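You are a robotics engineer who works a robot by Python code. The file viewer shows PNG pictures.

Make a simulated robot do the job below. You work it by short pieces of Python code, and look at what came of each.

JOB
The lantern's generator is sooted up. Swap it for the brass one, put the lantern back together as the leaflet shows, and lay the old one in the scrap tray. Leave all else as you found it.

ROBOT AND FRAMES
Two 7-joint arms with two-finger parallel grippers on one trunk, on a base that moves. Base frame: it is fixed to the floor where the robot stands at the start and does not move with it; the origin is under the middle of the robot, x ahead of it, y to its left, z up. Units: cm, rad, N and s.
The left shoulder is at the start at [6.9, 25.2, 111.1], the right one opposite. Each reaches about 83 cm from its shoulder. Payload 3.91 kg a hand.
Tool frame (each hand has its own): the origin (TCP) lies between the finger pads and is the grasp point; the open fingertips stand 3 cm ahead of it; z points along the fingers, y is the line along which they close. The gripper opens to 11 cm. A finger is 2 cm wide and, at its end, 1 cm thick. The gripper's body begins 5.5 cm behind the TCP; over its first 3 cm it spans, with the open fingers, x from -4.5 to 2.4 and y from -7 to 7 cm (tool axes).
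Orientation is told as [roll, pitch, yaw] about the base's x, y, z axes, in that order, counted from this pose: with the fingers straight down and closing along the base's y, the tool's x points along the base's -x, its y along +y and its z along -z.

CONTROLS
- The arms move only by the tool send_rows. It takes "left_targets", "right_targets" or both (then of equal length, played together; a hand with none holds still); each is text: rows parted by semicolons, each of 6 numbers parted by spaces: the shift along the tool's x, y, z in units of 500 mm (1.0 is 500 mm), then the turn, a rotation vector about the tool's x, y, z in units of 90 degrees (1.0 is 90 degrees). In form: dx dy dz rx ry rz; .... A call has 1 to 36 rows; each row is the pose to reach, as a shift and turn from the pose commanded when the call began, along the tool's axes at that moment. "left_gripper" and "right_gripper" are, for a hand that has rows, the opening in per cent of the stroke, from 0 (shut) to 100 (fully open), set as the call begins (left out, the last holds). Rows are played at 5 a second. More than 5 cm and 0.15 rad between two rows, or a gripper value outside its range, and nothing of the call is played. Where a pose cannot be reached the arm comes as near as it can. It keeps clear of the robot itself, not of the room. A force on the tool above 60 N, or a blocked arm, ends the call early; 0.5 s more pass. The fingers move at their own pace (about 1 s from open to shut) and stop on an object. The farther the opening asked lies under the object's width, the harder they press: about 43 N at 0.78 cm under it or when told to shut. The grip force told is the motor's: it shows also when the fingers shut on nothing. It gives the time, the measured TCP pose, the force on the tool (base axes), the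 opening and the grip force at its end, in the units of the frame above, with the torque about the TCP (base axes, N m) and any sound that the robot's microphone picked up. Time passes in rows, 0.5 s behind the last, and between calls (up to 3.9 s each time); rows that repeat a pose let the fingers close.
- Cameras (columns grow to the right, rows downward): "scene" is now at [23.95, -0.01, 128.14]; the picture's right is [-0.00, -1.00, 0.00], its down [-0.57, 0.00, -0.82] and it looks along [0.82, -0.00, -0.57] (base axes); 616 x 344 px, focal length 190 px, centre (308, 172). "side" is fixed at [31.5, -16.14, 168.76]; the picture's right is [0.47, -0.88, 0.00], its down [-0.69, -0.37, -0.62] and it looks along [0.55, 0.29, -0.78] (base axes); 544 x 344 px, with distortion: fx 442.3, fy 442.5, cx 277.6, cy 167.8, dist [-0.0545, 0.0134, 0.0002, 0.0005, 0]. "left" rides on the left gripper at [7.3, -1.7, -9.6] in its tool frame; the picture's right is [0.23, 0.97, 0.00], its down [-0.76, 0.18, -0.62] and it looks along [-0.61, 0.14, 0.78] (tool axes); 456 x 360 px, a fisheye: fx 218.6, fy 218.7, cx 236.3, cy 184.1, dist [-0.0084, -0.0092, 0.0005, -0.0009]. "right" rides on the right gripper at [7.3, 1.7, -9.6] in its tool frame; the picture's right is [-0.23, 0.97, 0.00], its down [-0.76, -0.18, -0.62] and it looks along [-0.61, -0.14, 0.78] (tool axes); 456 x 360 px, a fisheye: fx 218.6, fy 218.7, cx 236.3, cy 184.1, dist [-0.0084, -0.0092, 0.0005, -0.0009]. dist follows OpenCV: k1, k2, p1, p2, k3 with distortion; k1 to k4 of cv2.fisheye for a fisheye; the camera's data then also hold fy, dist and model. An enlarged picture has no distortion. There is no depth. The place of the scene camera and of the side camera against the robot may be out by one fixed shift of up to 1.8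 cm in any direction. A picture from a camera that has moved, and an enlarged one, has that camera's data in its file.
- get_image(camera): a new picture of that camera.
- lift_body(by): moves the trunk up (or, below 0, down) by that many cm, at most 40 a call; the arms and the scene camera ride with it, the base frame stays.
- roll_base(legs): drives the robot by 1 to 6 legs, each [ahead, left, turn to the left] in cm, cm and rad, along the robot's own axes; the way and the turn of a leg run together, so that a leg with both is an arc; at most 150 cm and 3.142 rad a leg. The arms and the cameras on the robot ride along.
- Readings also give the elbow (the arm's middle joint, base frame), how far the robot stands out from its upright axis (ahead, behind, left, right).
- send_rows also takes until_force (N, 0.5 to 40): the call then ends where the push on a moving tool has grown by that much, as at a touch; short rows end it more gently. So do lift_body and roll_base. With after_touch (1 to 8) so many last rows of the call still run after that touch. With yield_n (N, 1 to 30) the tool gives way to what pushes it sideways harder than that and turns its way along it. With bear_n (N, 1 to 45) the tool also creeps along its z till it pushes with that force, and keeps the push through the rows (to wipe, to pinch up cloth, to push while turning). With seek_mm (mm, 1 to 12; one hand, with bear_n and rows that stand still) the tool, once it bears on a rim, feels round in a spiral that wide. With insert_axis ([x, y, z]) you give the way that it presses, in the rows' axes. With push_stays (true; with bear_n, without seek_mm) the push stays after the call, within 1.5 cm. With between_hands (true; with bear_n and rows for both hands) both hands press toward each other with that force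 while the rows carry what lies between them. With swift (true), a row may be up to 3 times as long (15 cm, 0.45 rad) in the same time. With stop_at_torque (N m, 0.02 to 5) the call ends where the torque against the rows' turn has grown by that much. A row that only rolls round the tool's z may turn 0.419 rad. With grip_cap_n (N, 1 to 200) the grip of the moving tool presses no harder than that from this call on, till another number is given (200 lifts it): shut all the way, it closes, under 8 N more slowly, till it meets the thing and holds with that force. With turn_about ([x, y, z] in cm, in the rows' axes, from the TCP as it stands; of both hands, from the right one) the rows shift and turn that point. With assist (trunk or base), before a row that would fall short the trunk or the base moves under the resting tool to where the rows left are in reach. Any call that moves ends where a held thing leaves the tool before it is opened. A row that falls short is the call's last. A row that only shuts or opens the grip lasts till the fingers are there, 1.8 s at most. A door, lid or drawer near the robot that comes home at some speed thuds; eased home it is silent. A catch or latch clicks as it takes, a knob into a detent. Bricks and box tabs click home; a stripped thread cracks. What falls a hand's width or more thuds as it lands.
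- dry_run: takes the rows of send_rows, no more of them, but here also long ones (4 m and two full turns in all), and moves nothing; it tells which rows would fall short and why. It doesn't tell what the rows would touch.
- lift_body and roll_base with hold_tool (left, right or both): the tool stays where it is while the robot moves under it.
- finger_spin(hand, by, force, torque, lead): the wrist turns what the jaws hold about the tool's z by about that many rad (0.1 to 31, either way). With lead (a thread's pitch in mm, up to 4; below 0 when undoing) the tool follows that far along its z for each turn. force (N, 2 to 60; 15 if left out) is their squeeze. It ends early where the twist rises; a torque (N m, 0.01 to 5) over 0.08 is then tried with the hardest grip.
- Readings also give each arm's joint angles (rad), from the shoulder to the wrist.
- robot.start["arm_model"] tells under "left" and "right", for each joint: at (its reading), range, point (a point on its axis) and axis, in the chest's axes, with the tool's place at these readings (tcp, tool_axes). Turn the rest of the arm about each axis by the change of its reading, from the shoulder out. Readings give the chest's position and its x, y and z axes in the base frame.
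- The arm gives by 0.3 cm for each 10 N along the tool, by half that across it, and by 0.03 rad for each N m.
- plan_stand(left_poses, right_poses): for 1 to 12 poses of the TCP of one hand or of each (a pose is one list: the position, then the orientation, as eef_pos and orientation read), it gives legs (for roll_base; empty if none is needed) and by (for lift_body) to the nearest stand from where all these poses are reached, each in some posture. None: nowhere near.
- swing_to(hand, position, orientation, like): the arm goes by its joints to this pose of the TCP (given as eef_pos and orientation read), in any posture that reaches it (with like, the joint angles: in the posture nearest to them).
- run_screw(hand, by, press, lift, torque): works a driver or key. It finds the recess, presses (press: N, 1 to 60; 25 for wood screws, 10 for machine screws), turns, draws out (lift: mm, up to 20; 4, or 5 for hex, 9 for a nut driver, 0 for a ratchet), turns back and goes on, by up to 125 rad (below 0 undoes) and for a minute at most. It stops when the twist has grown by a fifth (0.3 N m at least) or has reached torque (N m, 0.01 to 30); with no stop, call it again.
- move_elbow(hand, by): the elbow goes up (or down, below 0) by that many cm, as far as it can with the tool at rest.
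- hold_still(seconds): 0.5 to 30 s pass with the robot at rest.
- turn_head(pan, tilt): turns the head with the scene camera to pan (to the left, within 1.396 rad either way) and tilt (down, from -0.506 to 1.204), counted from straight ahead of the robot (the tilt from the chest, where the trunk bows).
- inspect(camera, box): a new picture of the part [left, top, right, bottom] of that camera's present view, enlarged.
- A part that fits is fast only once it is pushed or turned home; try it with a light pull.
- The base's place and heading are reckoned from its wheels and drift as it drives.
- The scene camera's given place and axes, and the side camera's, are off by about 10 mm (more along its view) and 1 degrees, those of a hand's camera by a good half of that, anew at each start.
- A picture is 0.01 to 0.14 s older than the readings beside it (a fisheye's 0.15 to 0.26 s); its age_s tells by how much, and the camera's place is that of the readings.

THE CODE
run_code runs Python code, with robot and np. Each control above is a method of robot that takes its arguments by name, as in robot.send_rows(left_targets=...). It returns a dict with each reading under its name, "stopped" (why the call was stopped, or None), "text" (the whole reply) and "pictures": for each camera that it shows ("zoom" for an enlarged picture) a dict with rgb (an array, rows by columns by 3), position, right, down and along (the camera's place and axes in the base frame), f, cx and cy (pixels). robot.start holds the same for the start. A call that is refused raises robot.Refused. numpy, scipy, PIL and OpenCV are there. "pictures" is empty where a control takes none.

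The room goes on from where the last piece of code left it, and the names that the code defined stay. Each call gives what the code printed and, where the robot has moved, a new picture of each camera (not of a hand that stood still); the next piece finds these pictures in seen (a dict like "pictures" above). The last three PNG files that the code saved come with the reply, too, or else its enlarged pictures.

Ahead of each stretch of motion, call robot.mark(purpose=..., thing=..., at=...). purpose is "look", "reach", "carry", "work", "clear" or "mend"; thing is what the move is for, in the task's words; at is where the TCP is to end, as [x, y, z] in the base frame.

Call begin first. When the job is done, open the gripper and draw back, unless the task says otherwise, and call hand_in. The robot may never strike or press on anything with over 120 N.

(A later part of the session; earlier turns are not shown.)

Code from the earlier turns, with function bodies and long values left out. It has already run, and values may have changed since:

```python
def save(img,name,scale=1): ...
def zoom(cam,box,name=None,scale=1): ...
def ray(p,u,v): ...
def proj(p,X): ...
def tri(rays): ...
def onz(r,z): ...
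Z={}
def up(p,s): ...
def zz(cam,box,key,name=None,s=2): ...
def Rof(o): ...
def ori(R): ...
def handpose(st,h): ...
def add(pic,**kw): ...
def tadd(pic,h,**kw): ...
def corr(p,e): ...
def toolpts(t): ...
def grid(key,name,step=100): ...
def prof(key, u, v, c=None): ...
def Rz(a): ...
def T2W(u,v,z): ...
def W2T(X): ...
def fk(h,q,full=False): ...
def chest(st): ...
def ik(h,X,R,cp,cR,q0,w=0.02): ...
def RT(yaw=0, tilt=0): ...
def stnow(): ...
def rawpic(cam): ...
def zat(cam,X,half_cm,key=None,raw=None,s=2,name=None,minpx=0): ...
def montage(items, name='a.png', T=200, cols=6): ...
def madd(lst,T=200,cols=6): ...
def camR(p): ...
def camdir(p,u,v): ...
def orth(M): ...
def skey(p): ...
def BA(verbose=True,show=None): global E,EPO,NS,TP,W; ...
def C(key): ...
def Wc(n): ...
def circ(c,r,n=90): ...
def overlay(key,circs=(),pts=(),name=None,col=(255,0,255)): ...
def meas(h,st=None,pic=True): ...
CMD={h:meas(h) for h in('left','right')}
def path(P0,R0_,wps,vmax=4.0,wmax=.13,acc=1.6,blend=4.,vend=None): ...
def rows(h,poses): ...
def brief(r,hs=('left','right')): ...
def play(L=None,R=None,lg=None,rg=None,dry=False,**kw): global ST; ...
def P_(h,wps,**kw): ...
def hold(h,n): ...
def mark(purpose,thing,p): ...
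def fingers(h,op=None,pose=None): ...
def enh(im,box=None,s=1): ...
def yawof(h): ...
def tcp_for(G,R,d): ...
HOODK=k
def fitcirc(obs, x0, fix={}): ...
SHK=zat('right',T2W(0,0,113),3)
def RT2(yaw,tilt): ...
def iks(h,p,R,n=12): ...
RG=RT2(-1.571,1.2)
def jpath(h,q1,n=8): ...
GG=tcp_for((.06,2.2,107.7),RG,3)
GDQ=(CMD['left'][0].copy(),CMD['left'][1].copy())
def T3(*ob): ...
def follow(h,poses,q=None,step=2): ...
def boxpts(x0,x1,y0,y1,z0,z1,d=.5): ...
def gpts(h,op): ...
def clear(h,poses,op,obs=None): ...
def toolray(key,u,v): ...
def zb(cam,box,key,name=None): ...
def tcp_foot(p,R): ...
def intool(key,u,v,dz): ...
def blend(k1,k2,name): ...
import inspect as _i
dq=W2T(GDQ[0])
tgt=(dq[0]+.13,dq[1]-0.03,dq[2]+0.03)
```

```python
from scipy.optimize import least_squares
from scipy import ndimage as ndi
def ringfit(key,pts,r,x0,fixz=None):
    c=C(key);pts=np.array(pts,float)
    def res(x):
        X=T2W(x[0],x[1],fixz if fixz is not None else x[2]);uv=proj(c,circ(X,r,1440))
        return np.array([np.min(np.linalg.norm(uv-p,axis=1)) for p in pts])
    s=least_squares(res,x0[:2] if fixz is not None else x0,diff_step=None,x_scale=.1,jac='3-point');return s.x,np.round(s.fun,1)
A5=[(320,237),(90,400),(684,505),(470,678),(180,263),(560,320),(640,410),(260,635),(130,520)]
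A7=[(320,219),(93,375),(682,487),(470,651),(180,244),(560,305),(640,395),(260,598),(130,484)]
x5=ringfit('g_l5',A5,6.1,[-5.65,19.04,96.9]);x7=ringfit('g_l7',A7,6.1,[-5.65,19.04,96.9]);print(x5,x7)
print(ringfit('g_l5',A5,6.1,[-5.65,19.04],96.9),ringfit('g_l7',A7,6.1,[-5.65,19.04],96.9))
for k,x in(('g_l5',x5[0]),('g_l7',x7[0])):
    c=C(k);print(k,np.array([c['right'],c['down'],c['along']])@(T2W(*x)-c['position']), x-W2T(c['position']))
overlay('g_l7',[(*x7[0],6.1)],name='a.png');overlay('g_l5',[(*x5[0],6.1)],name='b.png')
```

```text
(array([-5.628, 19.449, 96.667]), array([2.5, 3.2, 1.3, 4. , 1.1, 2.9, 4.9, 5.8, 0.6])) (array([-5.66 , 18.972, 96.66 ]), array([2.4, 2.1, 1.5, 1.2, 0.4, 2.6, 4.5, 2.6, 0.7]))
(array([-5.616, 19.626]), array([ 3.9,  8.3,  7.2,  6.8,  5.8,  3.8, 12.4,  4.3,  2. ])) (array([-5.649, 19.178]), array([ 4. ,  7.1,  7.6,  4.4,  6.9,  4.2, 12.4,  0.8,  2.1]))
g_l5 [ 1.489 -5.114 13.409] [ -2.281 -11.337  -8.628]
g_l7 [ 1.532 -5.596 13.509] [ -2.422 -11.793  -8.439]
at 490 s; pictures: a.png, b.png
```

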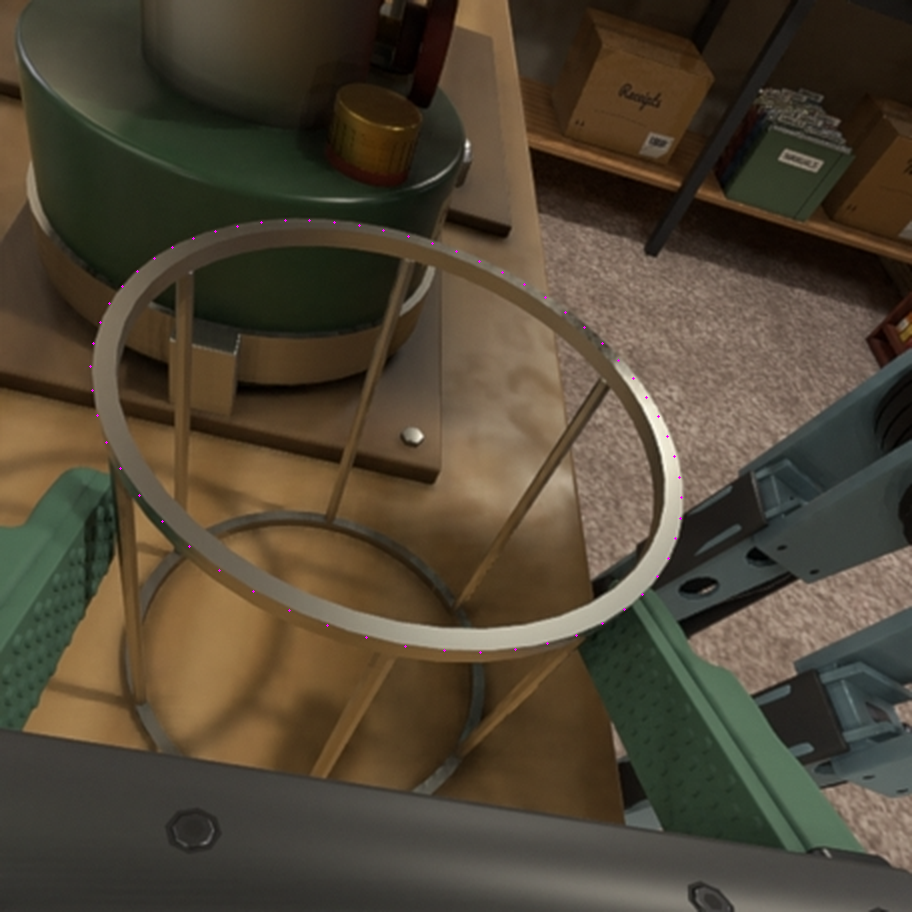

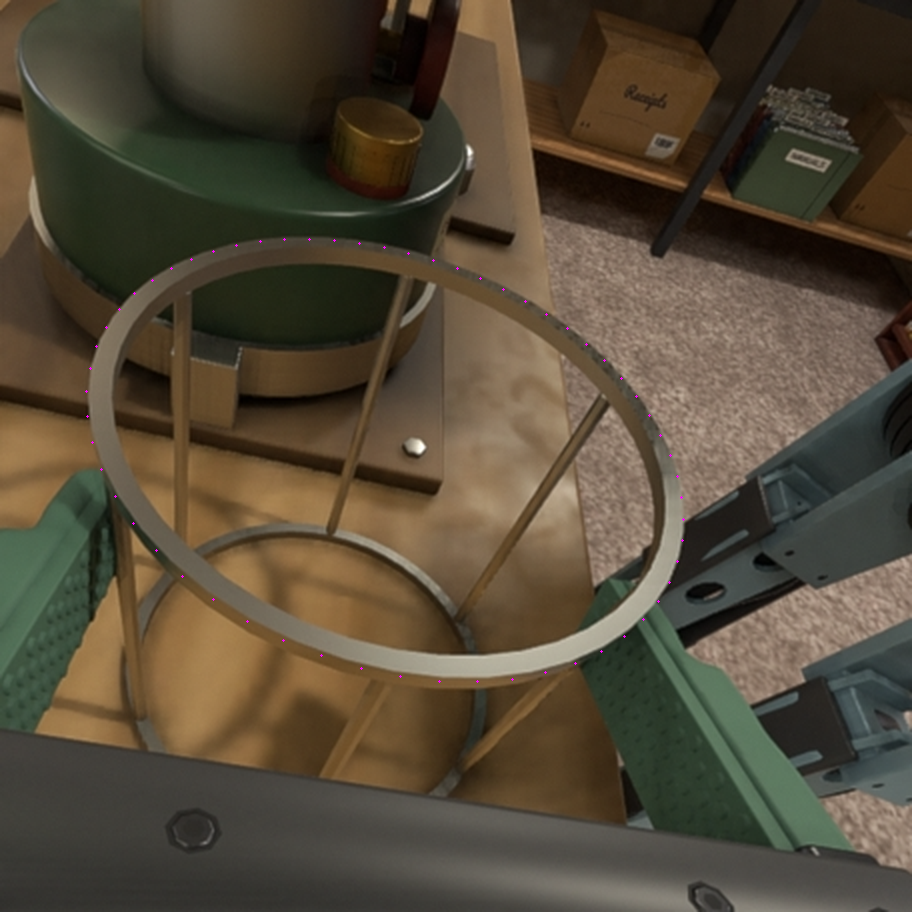

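```python
tgt=(tgt[0]-.02,tgt[1]-.42,tgt[2]+.12)
mark('reach','guard',tgt)
L=P_('left',[(tgt,RG)],vmax=.5)
r=play(L=L,until_force=4)
r=play(L=hold('left',4),lg=0,grip_cap_n=20)
k=zb('left',[150,40,370,240],'g_l8'); blend('g_l5','g_l8','a.png')
```

```text
t 490.2 stopped: None
left T [-5.63 23.74 95.02] ori [0.019 1.198 1.586] err [-0.09  0.15 -0.1 ] F [-1.7 -0.6 -0.9] M [-0.01  0.02  0.02] open 10.95 grip 0.0 q [1.23, 1.143, -1.658, 1.562, -0.34, 0.984, -1.957]
  > left joints allow a turn about the tool's z of: [1.222, -5.411]
t 491.3 stopped: None
left T [-5.61 23.75 95.02] ori [0.021 1.198 1.588] err [-0.07  0.16 -0.1 ] F [ 0.4 -0.2  0.5] M [-0.01 -0.02  0.04] open 10.59 grip 20.9 q [1.23, 1.143, -1.658, 1.562, -0.339, 0.984, -1.957]
  > left joints allow a turn about the tool's z of: [1.222, -5.411]
at 491 s; pictures: scene, left, side, a.png
```

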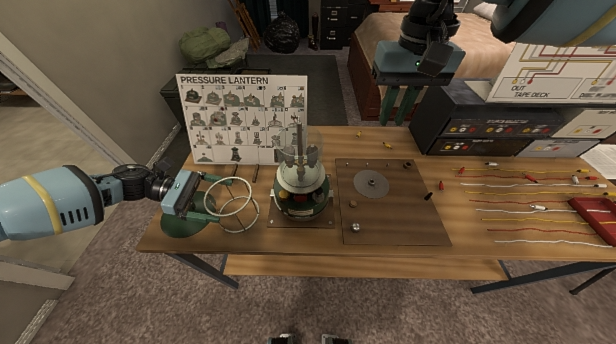

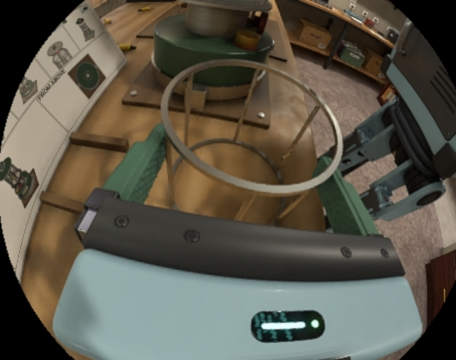

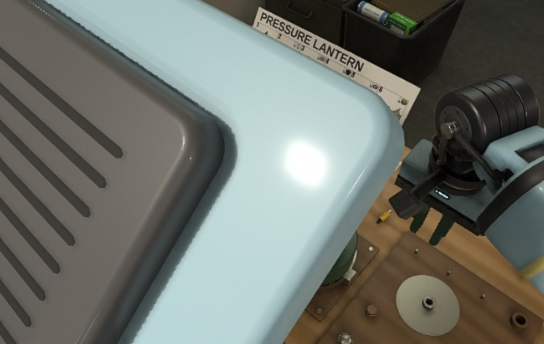

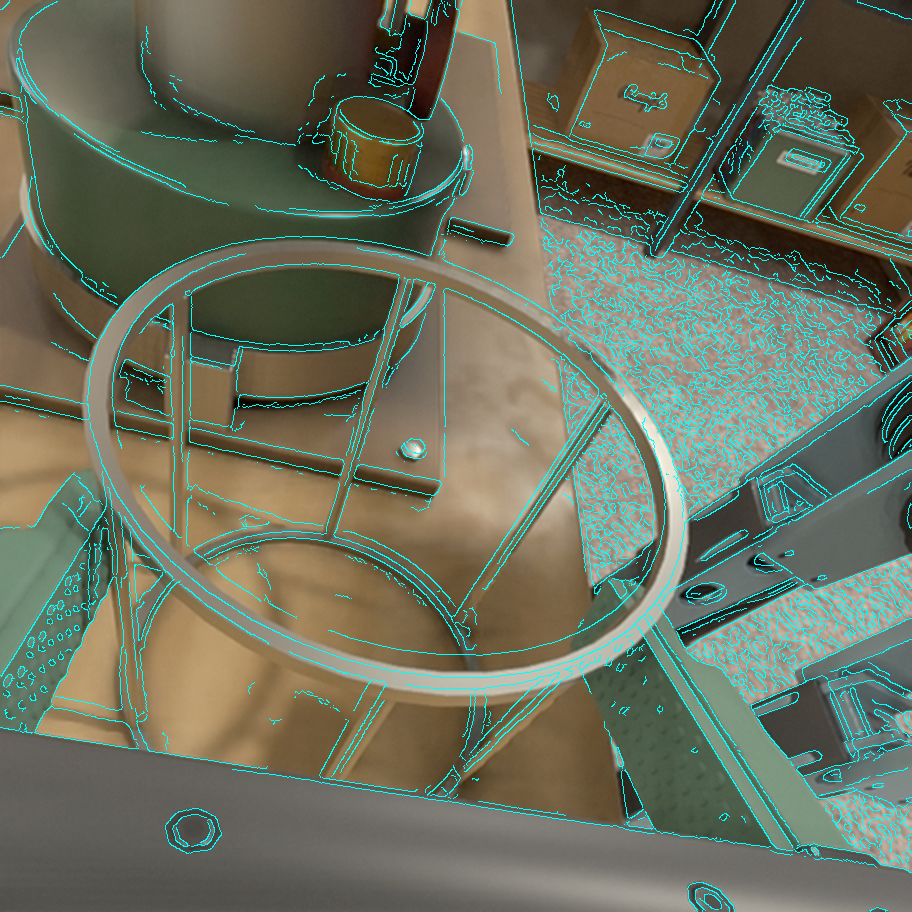

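```python
def gradimg(key,s=1.2):
    a=(Z[key]['rgb'].astype(float)/255)**.6
    gx=np.stack([ndi.gaussian_filter(a[...,i],s,order=(0,1)) for i in range(3)],-1);gy=np.stack([ndi.gaussian_filter(a[...,i],s,order=(1,0)) for i in range(3)],-1)
    return gx,gy
def edgescore(key,G,circs,x):
    c=C(key);tot=0
    for (dz,r) in circs:
        uv=proj(c,circ(T2W(x[0],x[1],x[2]+dz),r,240));t=np.roll(uv,-1,0)-np.roll(uv,1,0);t/=np.linalg.norm(t,axis=1)[:,None];n=np.c_[t[:,1],-t[:,0]]
        g=np.stack([ndi.map_coordinates(G[0][...,i],[uv[:,1],uv[:,0]],order=1)*n[:,0]+ndi.map_coordinates(G[1][...,i],[uv[:,1],uv[:,0]],order=1)*n[:,1] for i in range(3)],-1)
        tot+=np.mean(np.minimum(np.linalg.norm(g,axis=1),.03))
    return tot
from scipy.optimize import differential_evolution as de
def autofit(key,circs,x0,w=(.4,.5,.4)):
    G=gradimg(key);s=de(lambda x:-edgescore(key,G,circs,x),[(a-b,a+b) for a,b in zip(x0,w)],seed=1,tol=1e-4,maxiter=40,popsize=12);return s.x,-s.fun
res={}
for k,x0 in(('g_l5',[-5.63,19.45,96.67]),('g_l8',[-5.63,19.45,96.7]),('g_l3',[0.05,.4,110.4])):
    x,sc=autofit(k,[(0,6.1),(0,5.7)],x0);c=C(k);res[k]=np.array([c['right'],c['down'],c['along']])@(T2W(*x)-c['position']);print(k,x,sc,res[k])
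    if k=='g_l8': overlay(k,[(*x,6.1),(*x,5.7)],name='a.png')
c=C('g_l8');Rc=np.array([c['right'],c['down'],c['along']])
dG=W2T(T2W(0,0,0)+Rc.T@(res['g_l8']-res['g_l3']));print('guard shift in hand',dG)
g=np.array(GG)-dG;print(g)
p=W2T(CMD['left'][0])
Lg=P_('left',[((p[0],p[1],129.8),RG,5),((g[0],g[1],129.8),RG,2),((g[0],g[1],g[2]+12.9),RG)])
play(L=Lg,dry=True);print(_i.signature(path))
```

```text
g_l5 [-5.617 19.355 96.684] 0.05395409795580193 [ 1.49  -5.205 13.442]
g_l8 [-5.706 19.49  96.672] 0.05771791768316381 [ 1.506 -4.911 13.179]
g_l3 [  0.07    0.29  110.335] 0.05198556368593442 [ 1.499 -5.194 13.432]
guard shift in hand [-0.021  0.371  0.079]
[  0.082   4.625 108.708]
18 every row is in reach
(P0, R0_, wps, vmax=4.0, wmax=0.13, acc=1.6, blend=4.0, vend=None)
at 491 s; pictures: scene, side, a.png
```

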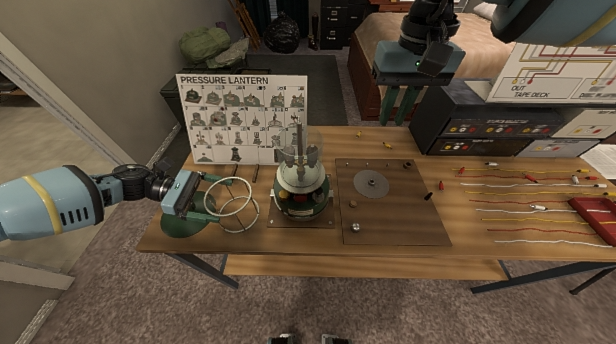

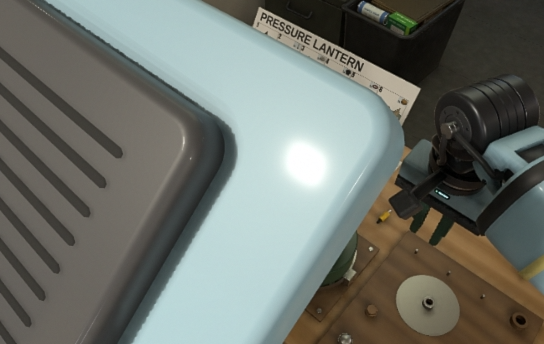

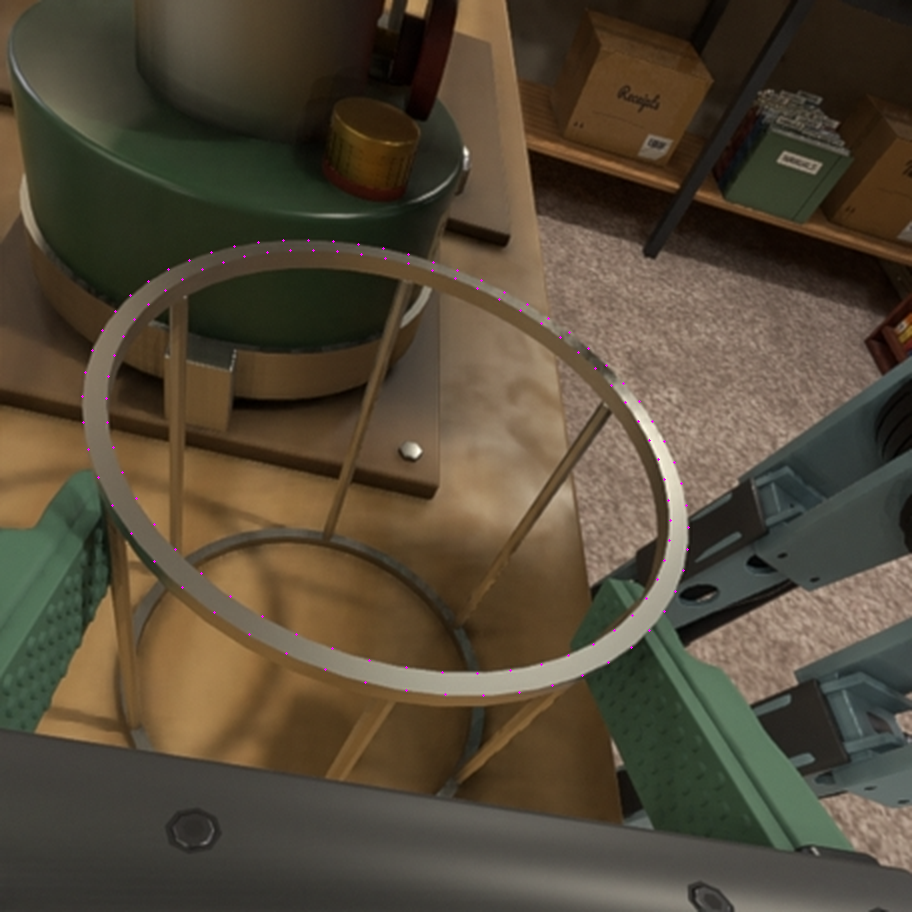

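```python
mark('carry','guard',g)
r=play(L=Lg)
k=zb('left',[150,40,370,240],'g_l9'); overlay('g_l9',[(0,0,111.5,5.42)],name='a.png')
k2=zat('right',T2W(0,0,113),9,name='b.png'); k3=zat('scene',T2W(0,0,113),10,name='c.png');print(k2,k3)
```

```text
t 495.3 stopped: None
left T [  0.11   4.45 121.36] ori [0.019 1.198 1.586] err [ 0.03 -0.17 -0.25] F [ 0.1  0.4 -0.2] M [ 0.04 -0.    0.03] open 10.59 grip 21.1 q [1.731, 0.85, -1.518, 1.782, -0.604, 0.768, -1.037]
  > left joints allow a turn about the tool's z of: [2.269, -4.887]
z173 z174
at 495 s; pictures: scene, left, side, a.png, b.png, c.png
```

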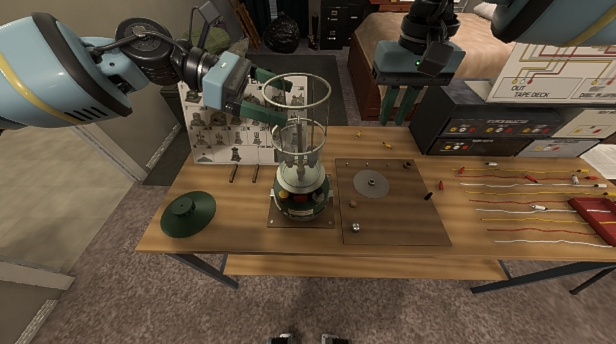

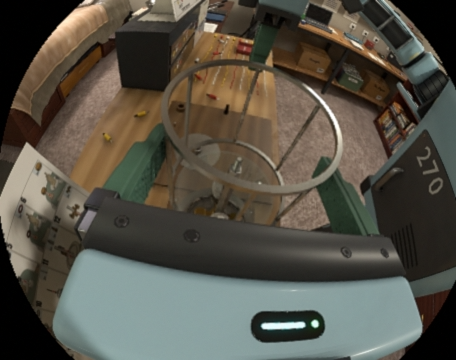

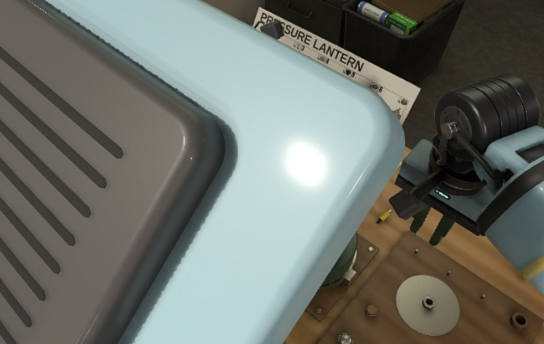

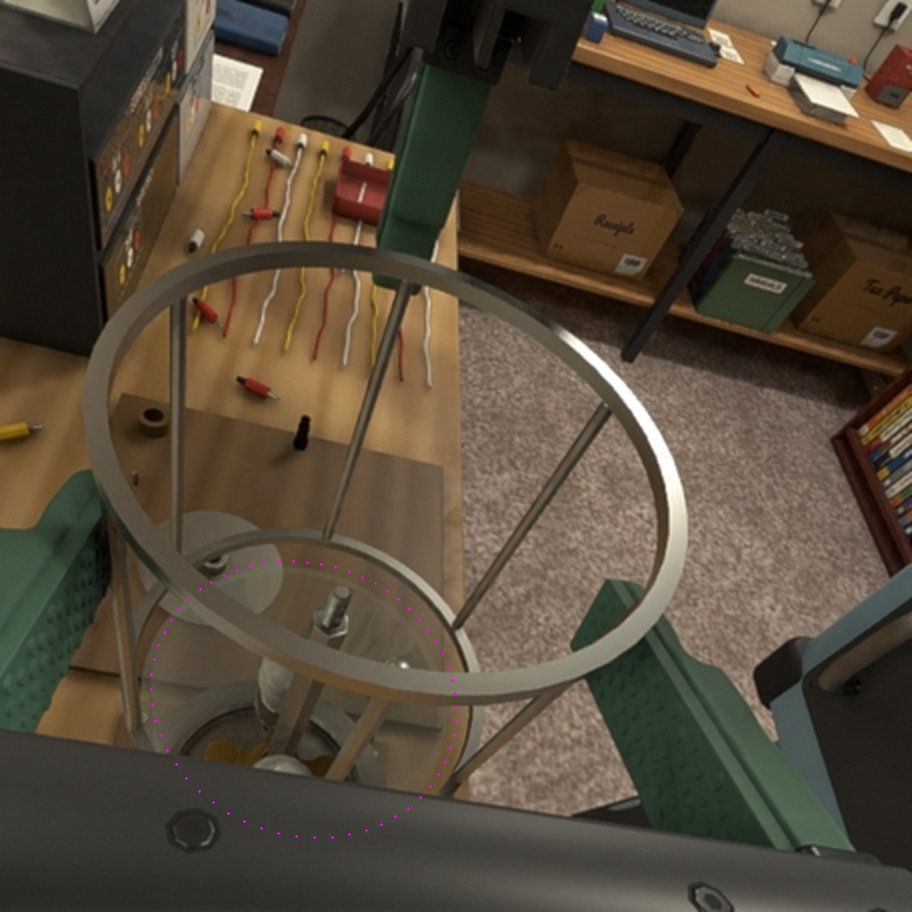

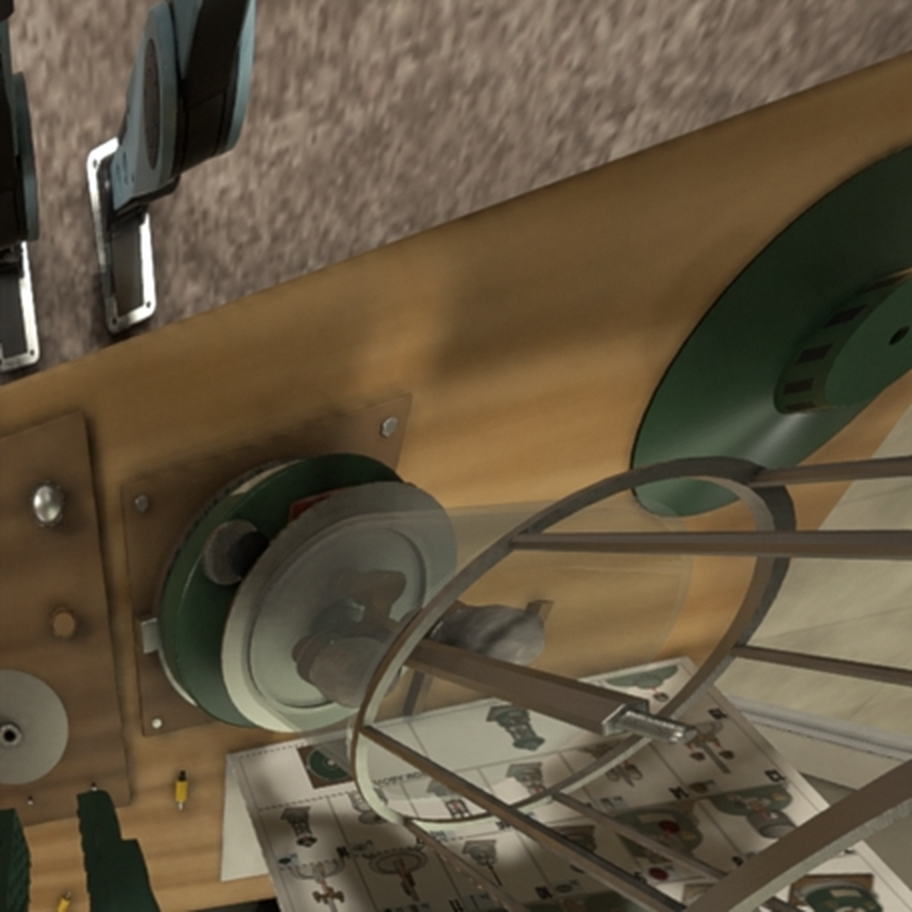

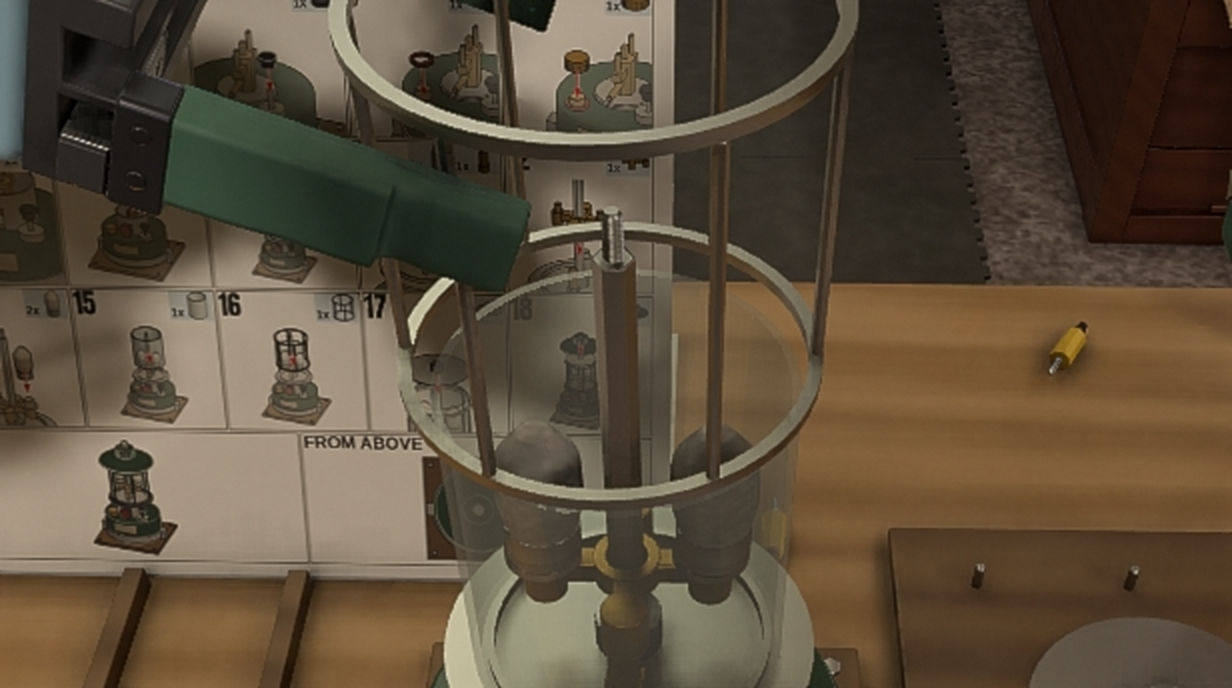

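```python
def autofit2(key,circs,x0,z,w=(.6,.6)):
    G=gradimg(key);s=de(lambda x:-edgescore(key,G,circs,[x[0],x[1],z]),[(a-b,a+b) for a,b in zip(x0,w)],seed=1,tol=1e-4,maxiter=30,popsize=12);return s.x,-s.fun
kl=zb('left',[195,145,305,235],'g_l10');ks=zat('scene',T2W(0,0,112),7.5)
for key in (kl,ks):pass
for key,nm in(('g_l10','a.png'),(ks,'b.png'),(k2,'c.png')):
    xg,s1=autofit(key,[(0,6.1),(0,5.7)],[0,0.2,112.7],(.7,.7,.5));xb,s2=autofit2(key,[(0,5.42)],[0,0.1],111.5)
    print(key,xg,s1,xb,s2)
    im=enh(key,'t.png') if False else None
    overlay(key,[(*xg,6.1),(*xg,5.7),(*xb,111.5,5.42)],name=nm)
```

```text
g_l10 [  0.187   0.204 112.826] 0.023785363776782177 [-0.526 -0.429] 0.005878594933338975
z175 [  0.226   0.182 112.682] 0.04967133756162873 [0.127 0.081] 0.01734569833117121
z173 [  0.117   0.406 113.081] 0.05074249531645762 [0.221 0.497] 0.018395225618781583
at 495 s; pictures: a.png, b.png, c.png
```

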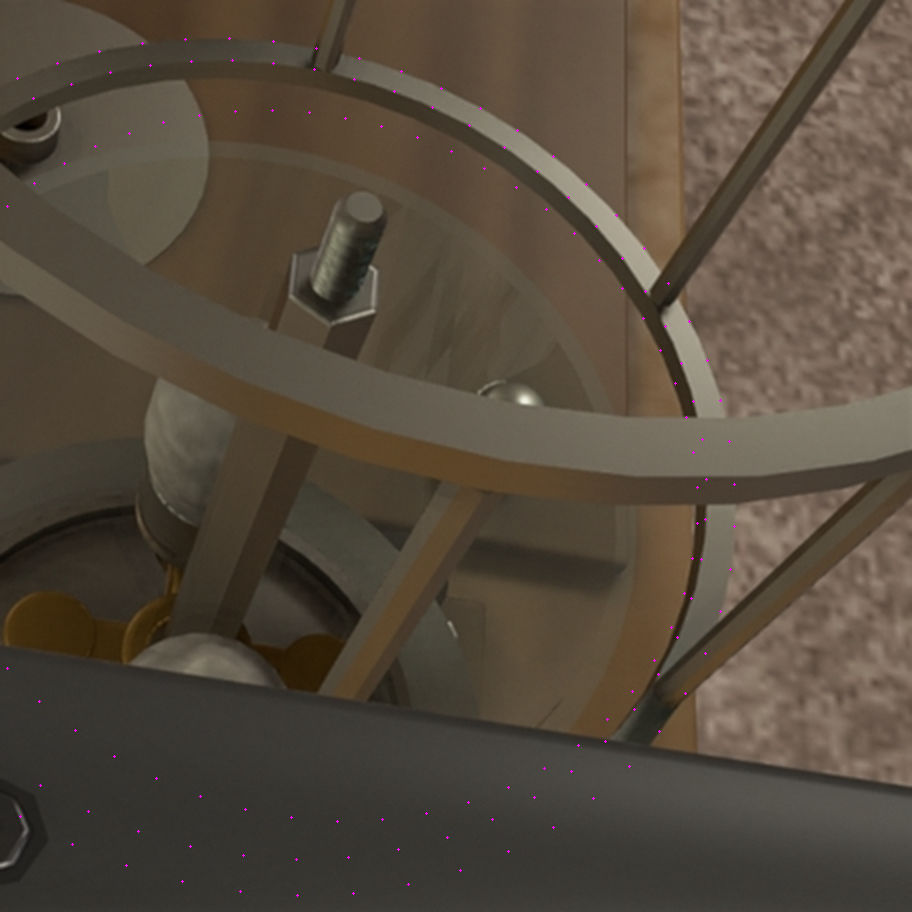

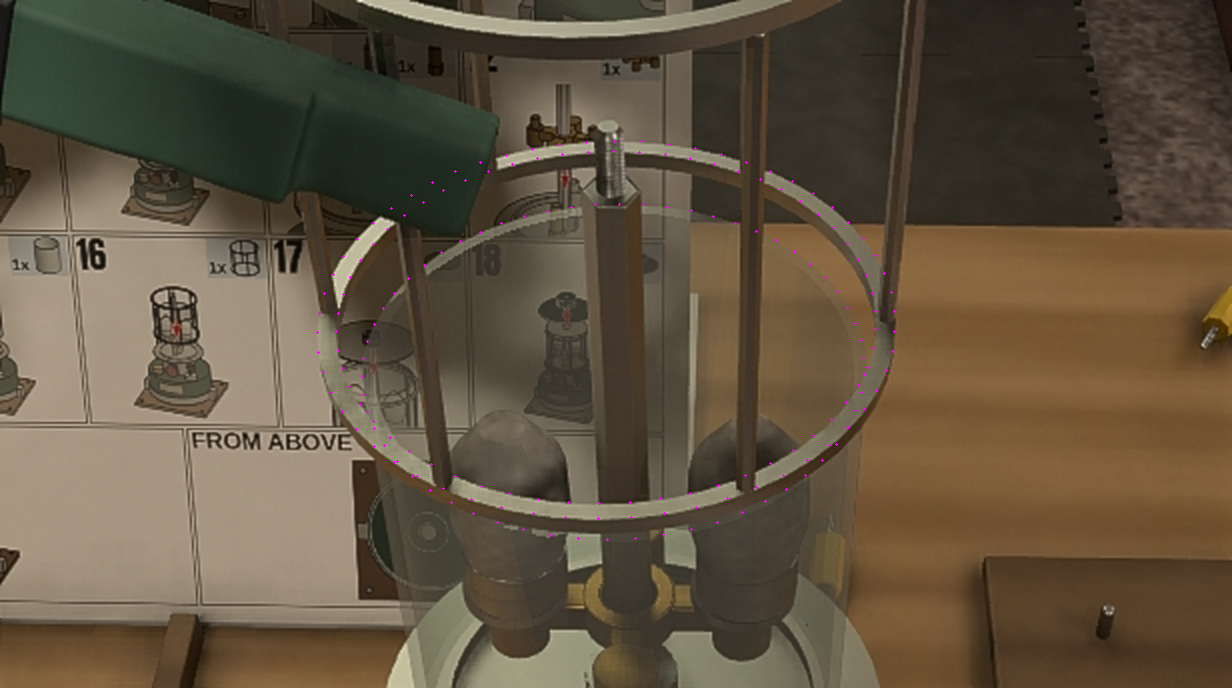

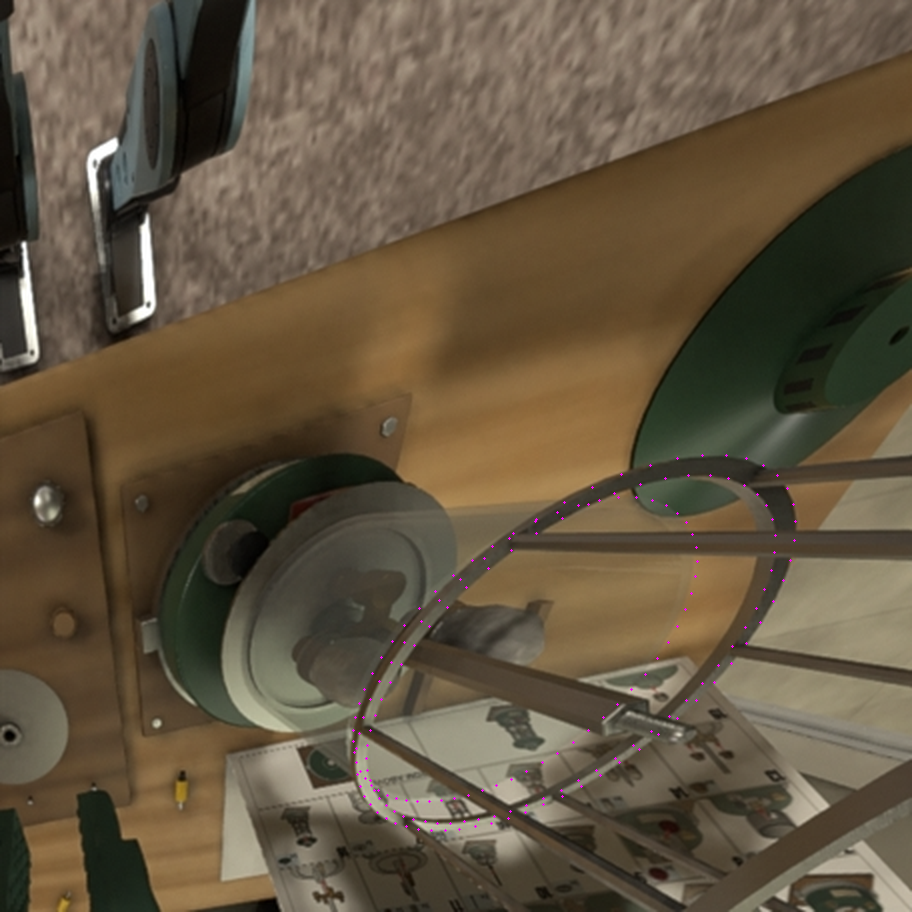

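```python
g2=(g[0]-.04,g[1]-.08,g[2]-.25)
r=play(L=P_('left',[((g2[0],g2[1],120.8),RG,.3),(g2,RG)],vmax=.6),until_force=3)
k=zb('left',[150,40,370,240],'g_l11'); blend('g_l3','g_l11','a.png')
k3=zat('scene',T2W(0,0,106),11,name='c.png')
```

```text
t 500.1 stopped: stopped in row 18 (left hand): the force on the tool changed by as much as was asked; the commanded pose now lies on the row's line, as far along as the tool got
left T [ -0.02   4.4  111.79] ori [0.022 1.197 1.588] err [-0.06 -0.15  3.33] F [-0.2  1.  -0.7] M [0.02 0.   0.  ] open 10.59 grip 21.4 q [1.538, 0.841, -1.546, 1.766, -0.628, 0.695, -1.222]
  > left joints allow a turn about the tool's z of: [2.094, -5.236]
  > stopped in row 18 (left hand): the force on the tool changed by as much as was asked; the commanded pose now lies on the row's line, as far along as the tool got
at 500 s; pictures: scene, left, side, a.png, c.png
```

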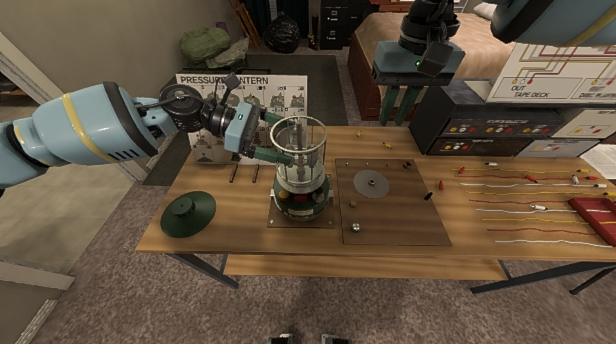

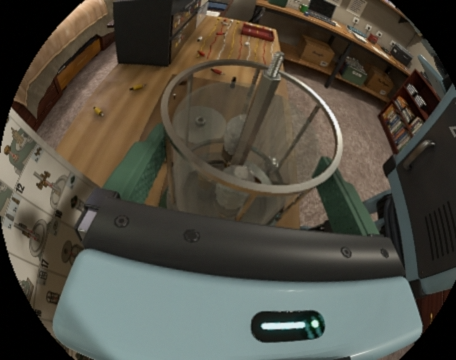

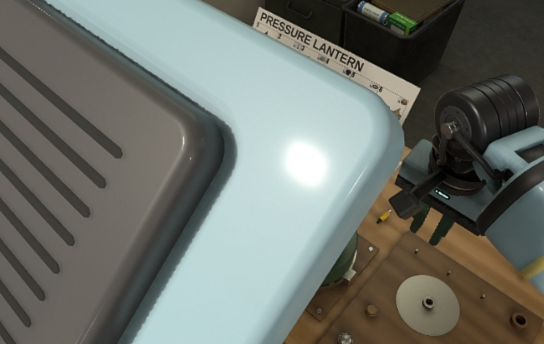

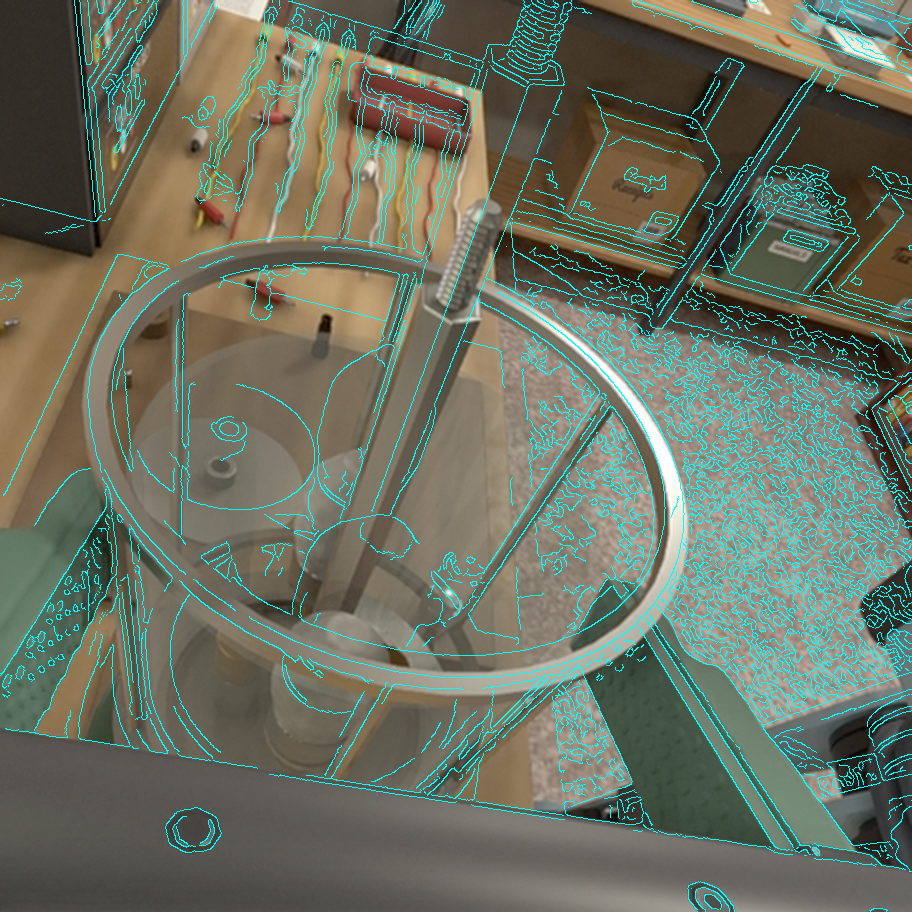

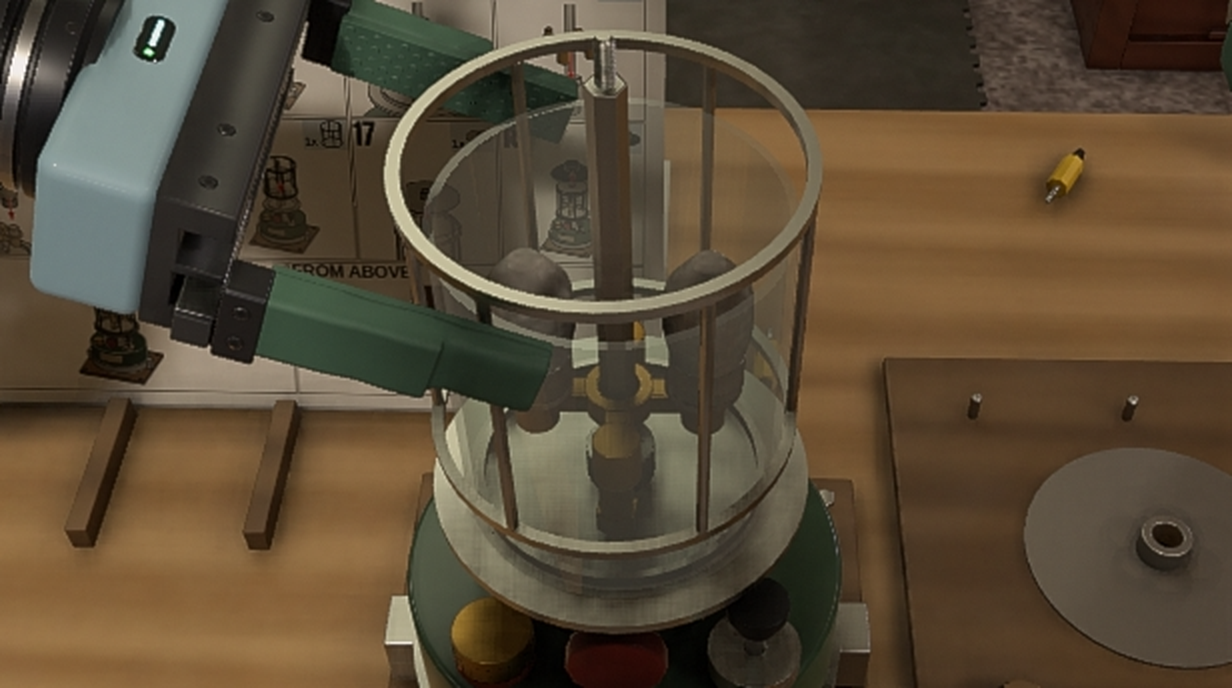

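```python
ks2=zat('scene',T2W(0,0,110),8)
xg,s1=autofit(ks2,[(0,6.1),(0,5.7)],[0,0.0,113.4],(.7,.7,.5));xb,s2=autofit2(ks2,[(0,5.42)],[0,0.1],111.5);print(xg,s1,xb,s2)
xl,s3=autofit(ks2,[(0,6.1)],[0,0.0,103.1],(.7,.7,.5));print(xl,s3)
overlay(ks2,[(*xg,6.1),(*xg,5.7),(*xb,111.5,5.42),(*xl,6.1)],pts=fingers('left'),name='a.png')
kr=zat('right',T2W(0,1,111),8,name='b.png')
xg,s1=autofit(kr,[(0,6.1),(0,5.7)],[0,0.3,113.6],(.7,.7,.5));xb,s2=autofit2(kr,[(0,5.42)],[0,0.3],111.5);print(xg,s1,xb,s2)
print([W2T(f) for f in fingers('left')])
zb('left',[140,90,350,220],'t1','c.png');
```

```text
[  0.057   0.128 113.404] 0.05934921159414497 [-0.056 -0.047] 0.020194409292189557
[  0.075   0.15  102.984] 0.015359451284798615
[  0.006   0.304 113.591] 0.05509688191994784 [0.064 0.382] 0.017412242834816613
[array([ -5.346,   1.256, 111.575]), array([  5.424,   1.234, 111.491]), array([ -5.358,   1.949, 109.806]), array([  5.411,   1.927, 109.722])]
at 500 s; pictures: a.png, b.png, c.png
```

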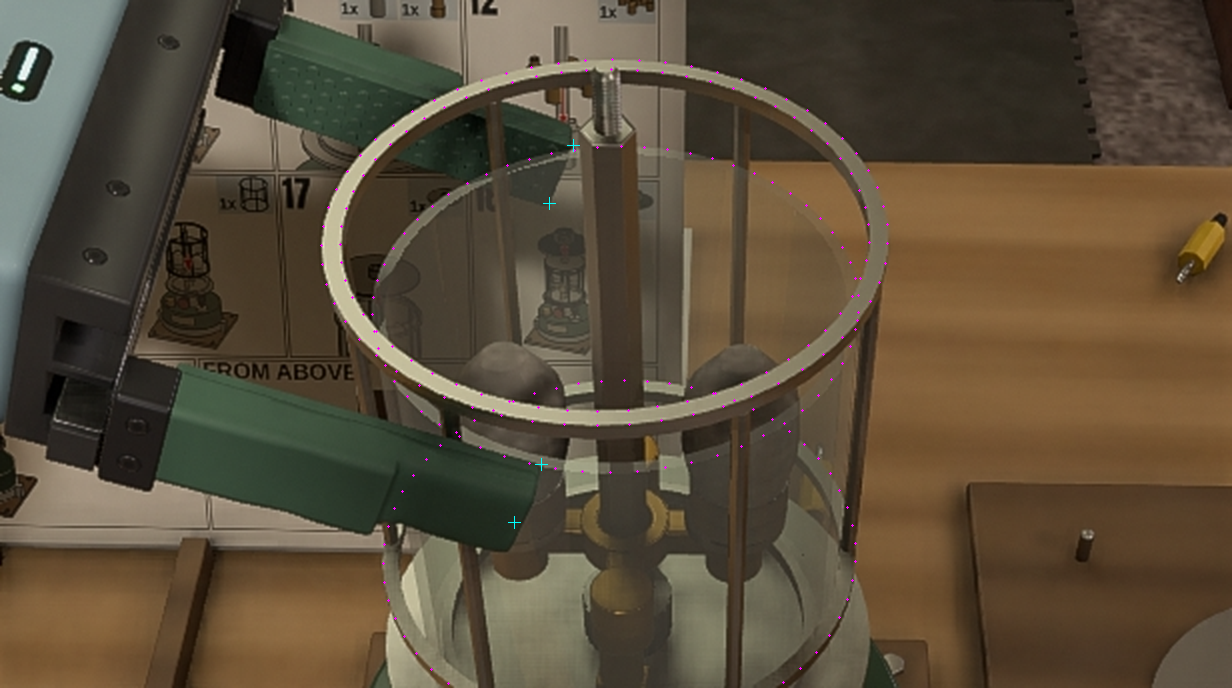

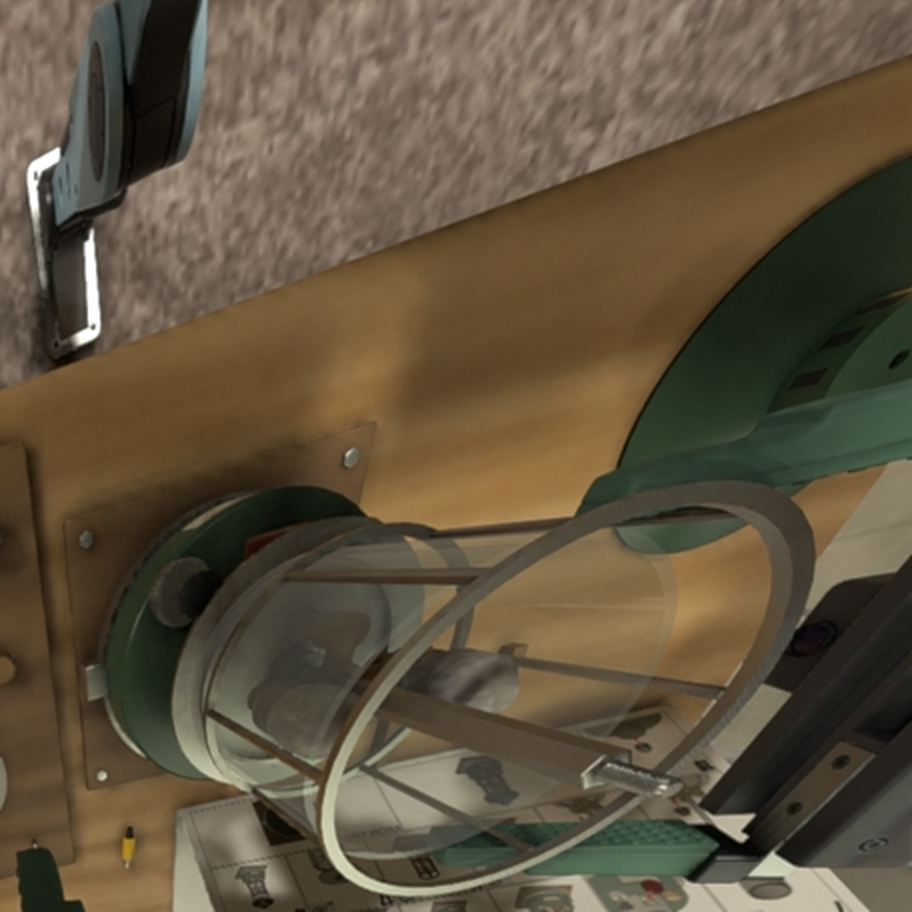

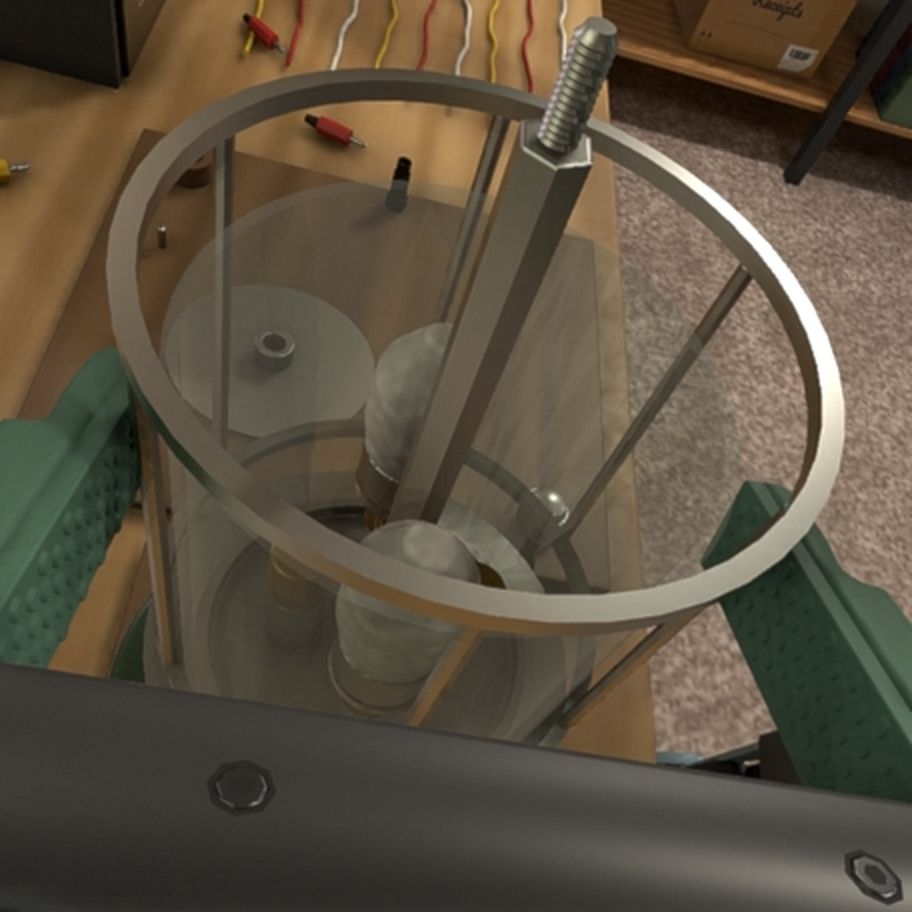

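```python
p=W2T(CMD['left'][0]);print(p)
g2=(p[0]+.15,p[1]+.22,g[2]-.25)
r=play(L=P_('left',[((g2[0],g2[1],p[2]-.1),RG,.1),(g2,RG)],vmax=.45),until_force=3.5)
ks2=zat('scene',T2W(0,0,106),10)
xg,s1=autofit(ks2,[(0,6.1),(0,5.7)],[0,0.0,W2T(CMD['left'][0])[2]+1.6],(.7,.7,.5));xb,s2=autofit2(ks2,[(0,5.42)],[0,0.1],111.5);print(xg,s1,xb,s2)
overlay(ks2,[(*xg,6.1),(*xg,5.7),(*xb,111.5,5.42)],name='a.png')
kr=zat('right',T2W(0,1,108),8,name='b.png')
xg,s1=autofit(kr,[(0,6.1),(0,5.7)],[0,0.3,xg[2]+.2],(.7,.7,.5));xb,s2=autofit2(kr,[(0,5.42)],[0,0.3],111.5);print(xg,s1,xb,s2)
k=zb('left',[150,40,370,240],'g_l11'); blend('g_l3','g_l11','c.png')
```

```text
[  0.047   4.385 111.743]
t 502.5 stopped: stopped in row 8 (left hand): the force on the tool changed by as much as was asked; the commanded pose now lies on the row's line, as far along as the tool got
left T [  0.29   4.71 108.69] ori [0.002 1.2   1.573] err [0.09 0.1  0.23] F [0.8 0.6 0.8] M [-0.02  0.07 -0.03] open 10.59 grip 21.1 q [1.466, 0.831, -1.534, 1.735, -0.635, 0.691, -1.29]
  > left joints allow a turn about the tool's z of: [1.92, -5.236]
  > stopped in row 8 (left hand): the force on the tool changed by as much as was asked; the commanded pose now lies on the row's line, as far along as the tool got
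[  0.123   0.321 110.503] 0.057379484642004056 [0.087 0.051] 0.02121495684720839
[  0.134   0.526 110.558] 0.04922717618870588 [-0.27 -0.3 ] 0.02275527841908887
at 502 s; pictures: scene, left, side, a.png, b.png, c.png
```

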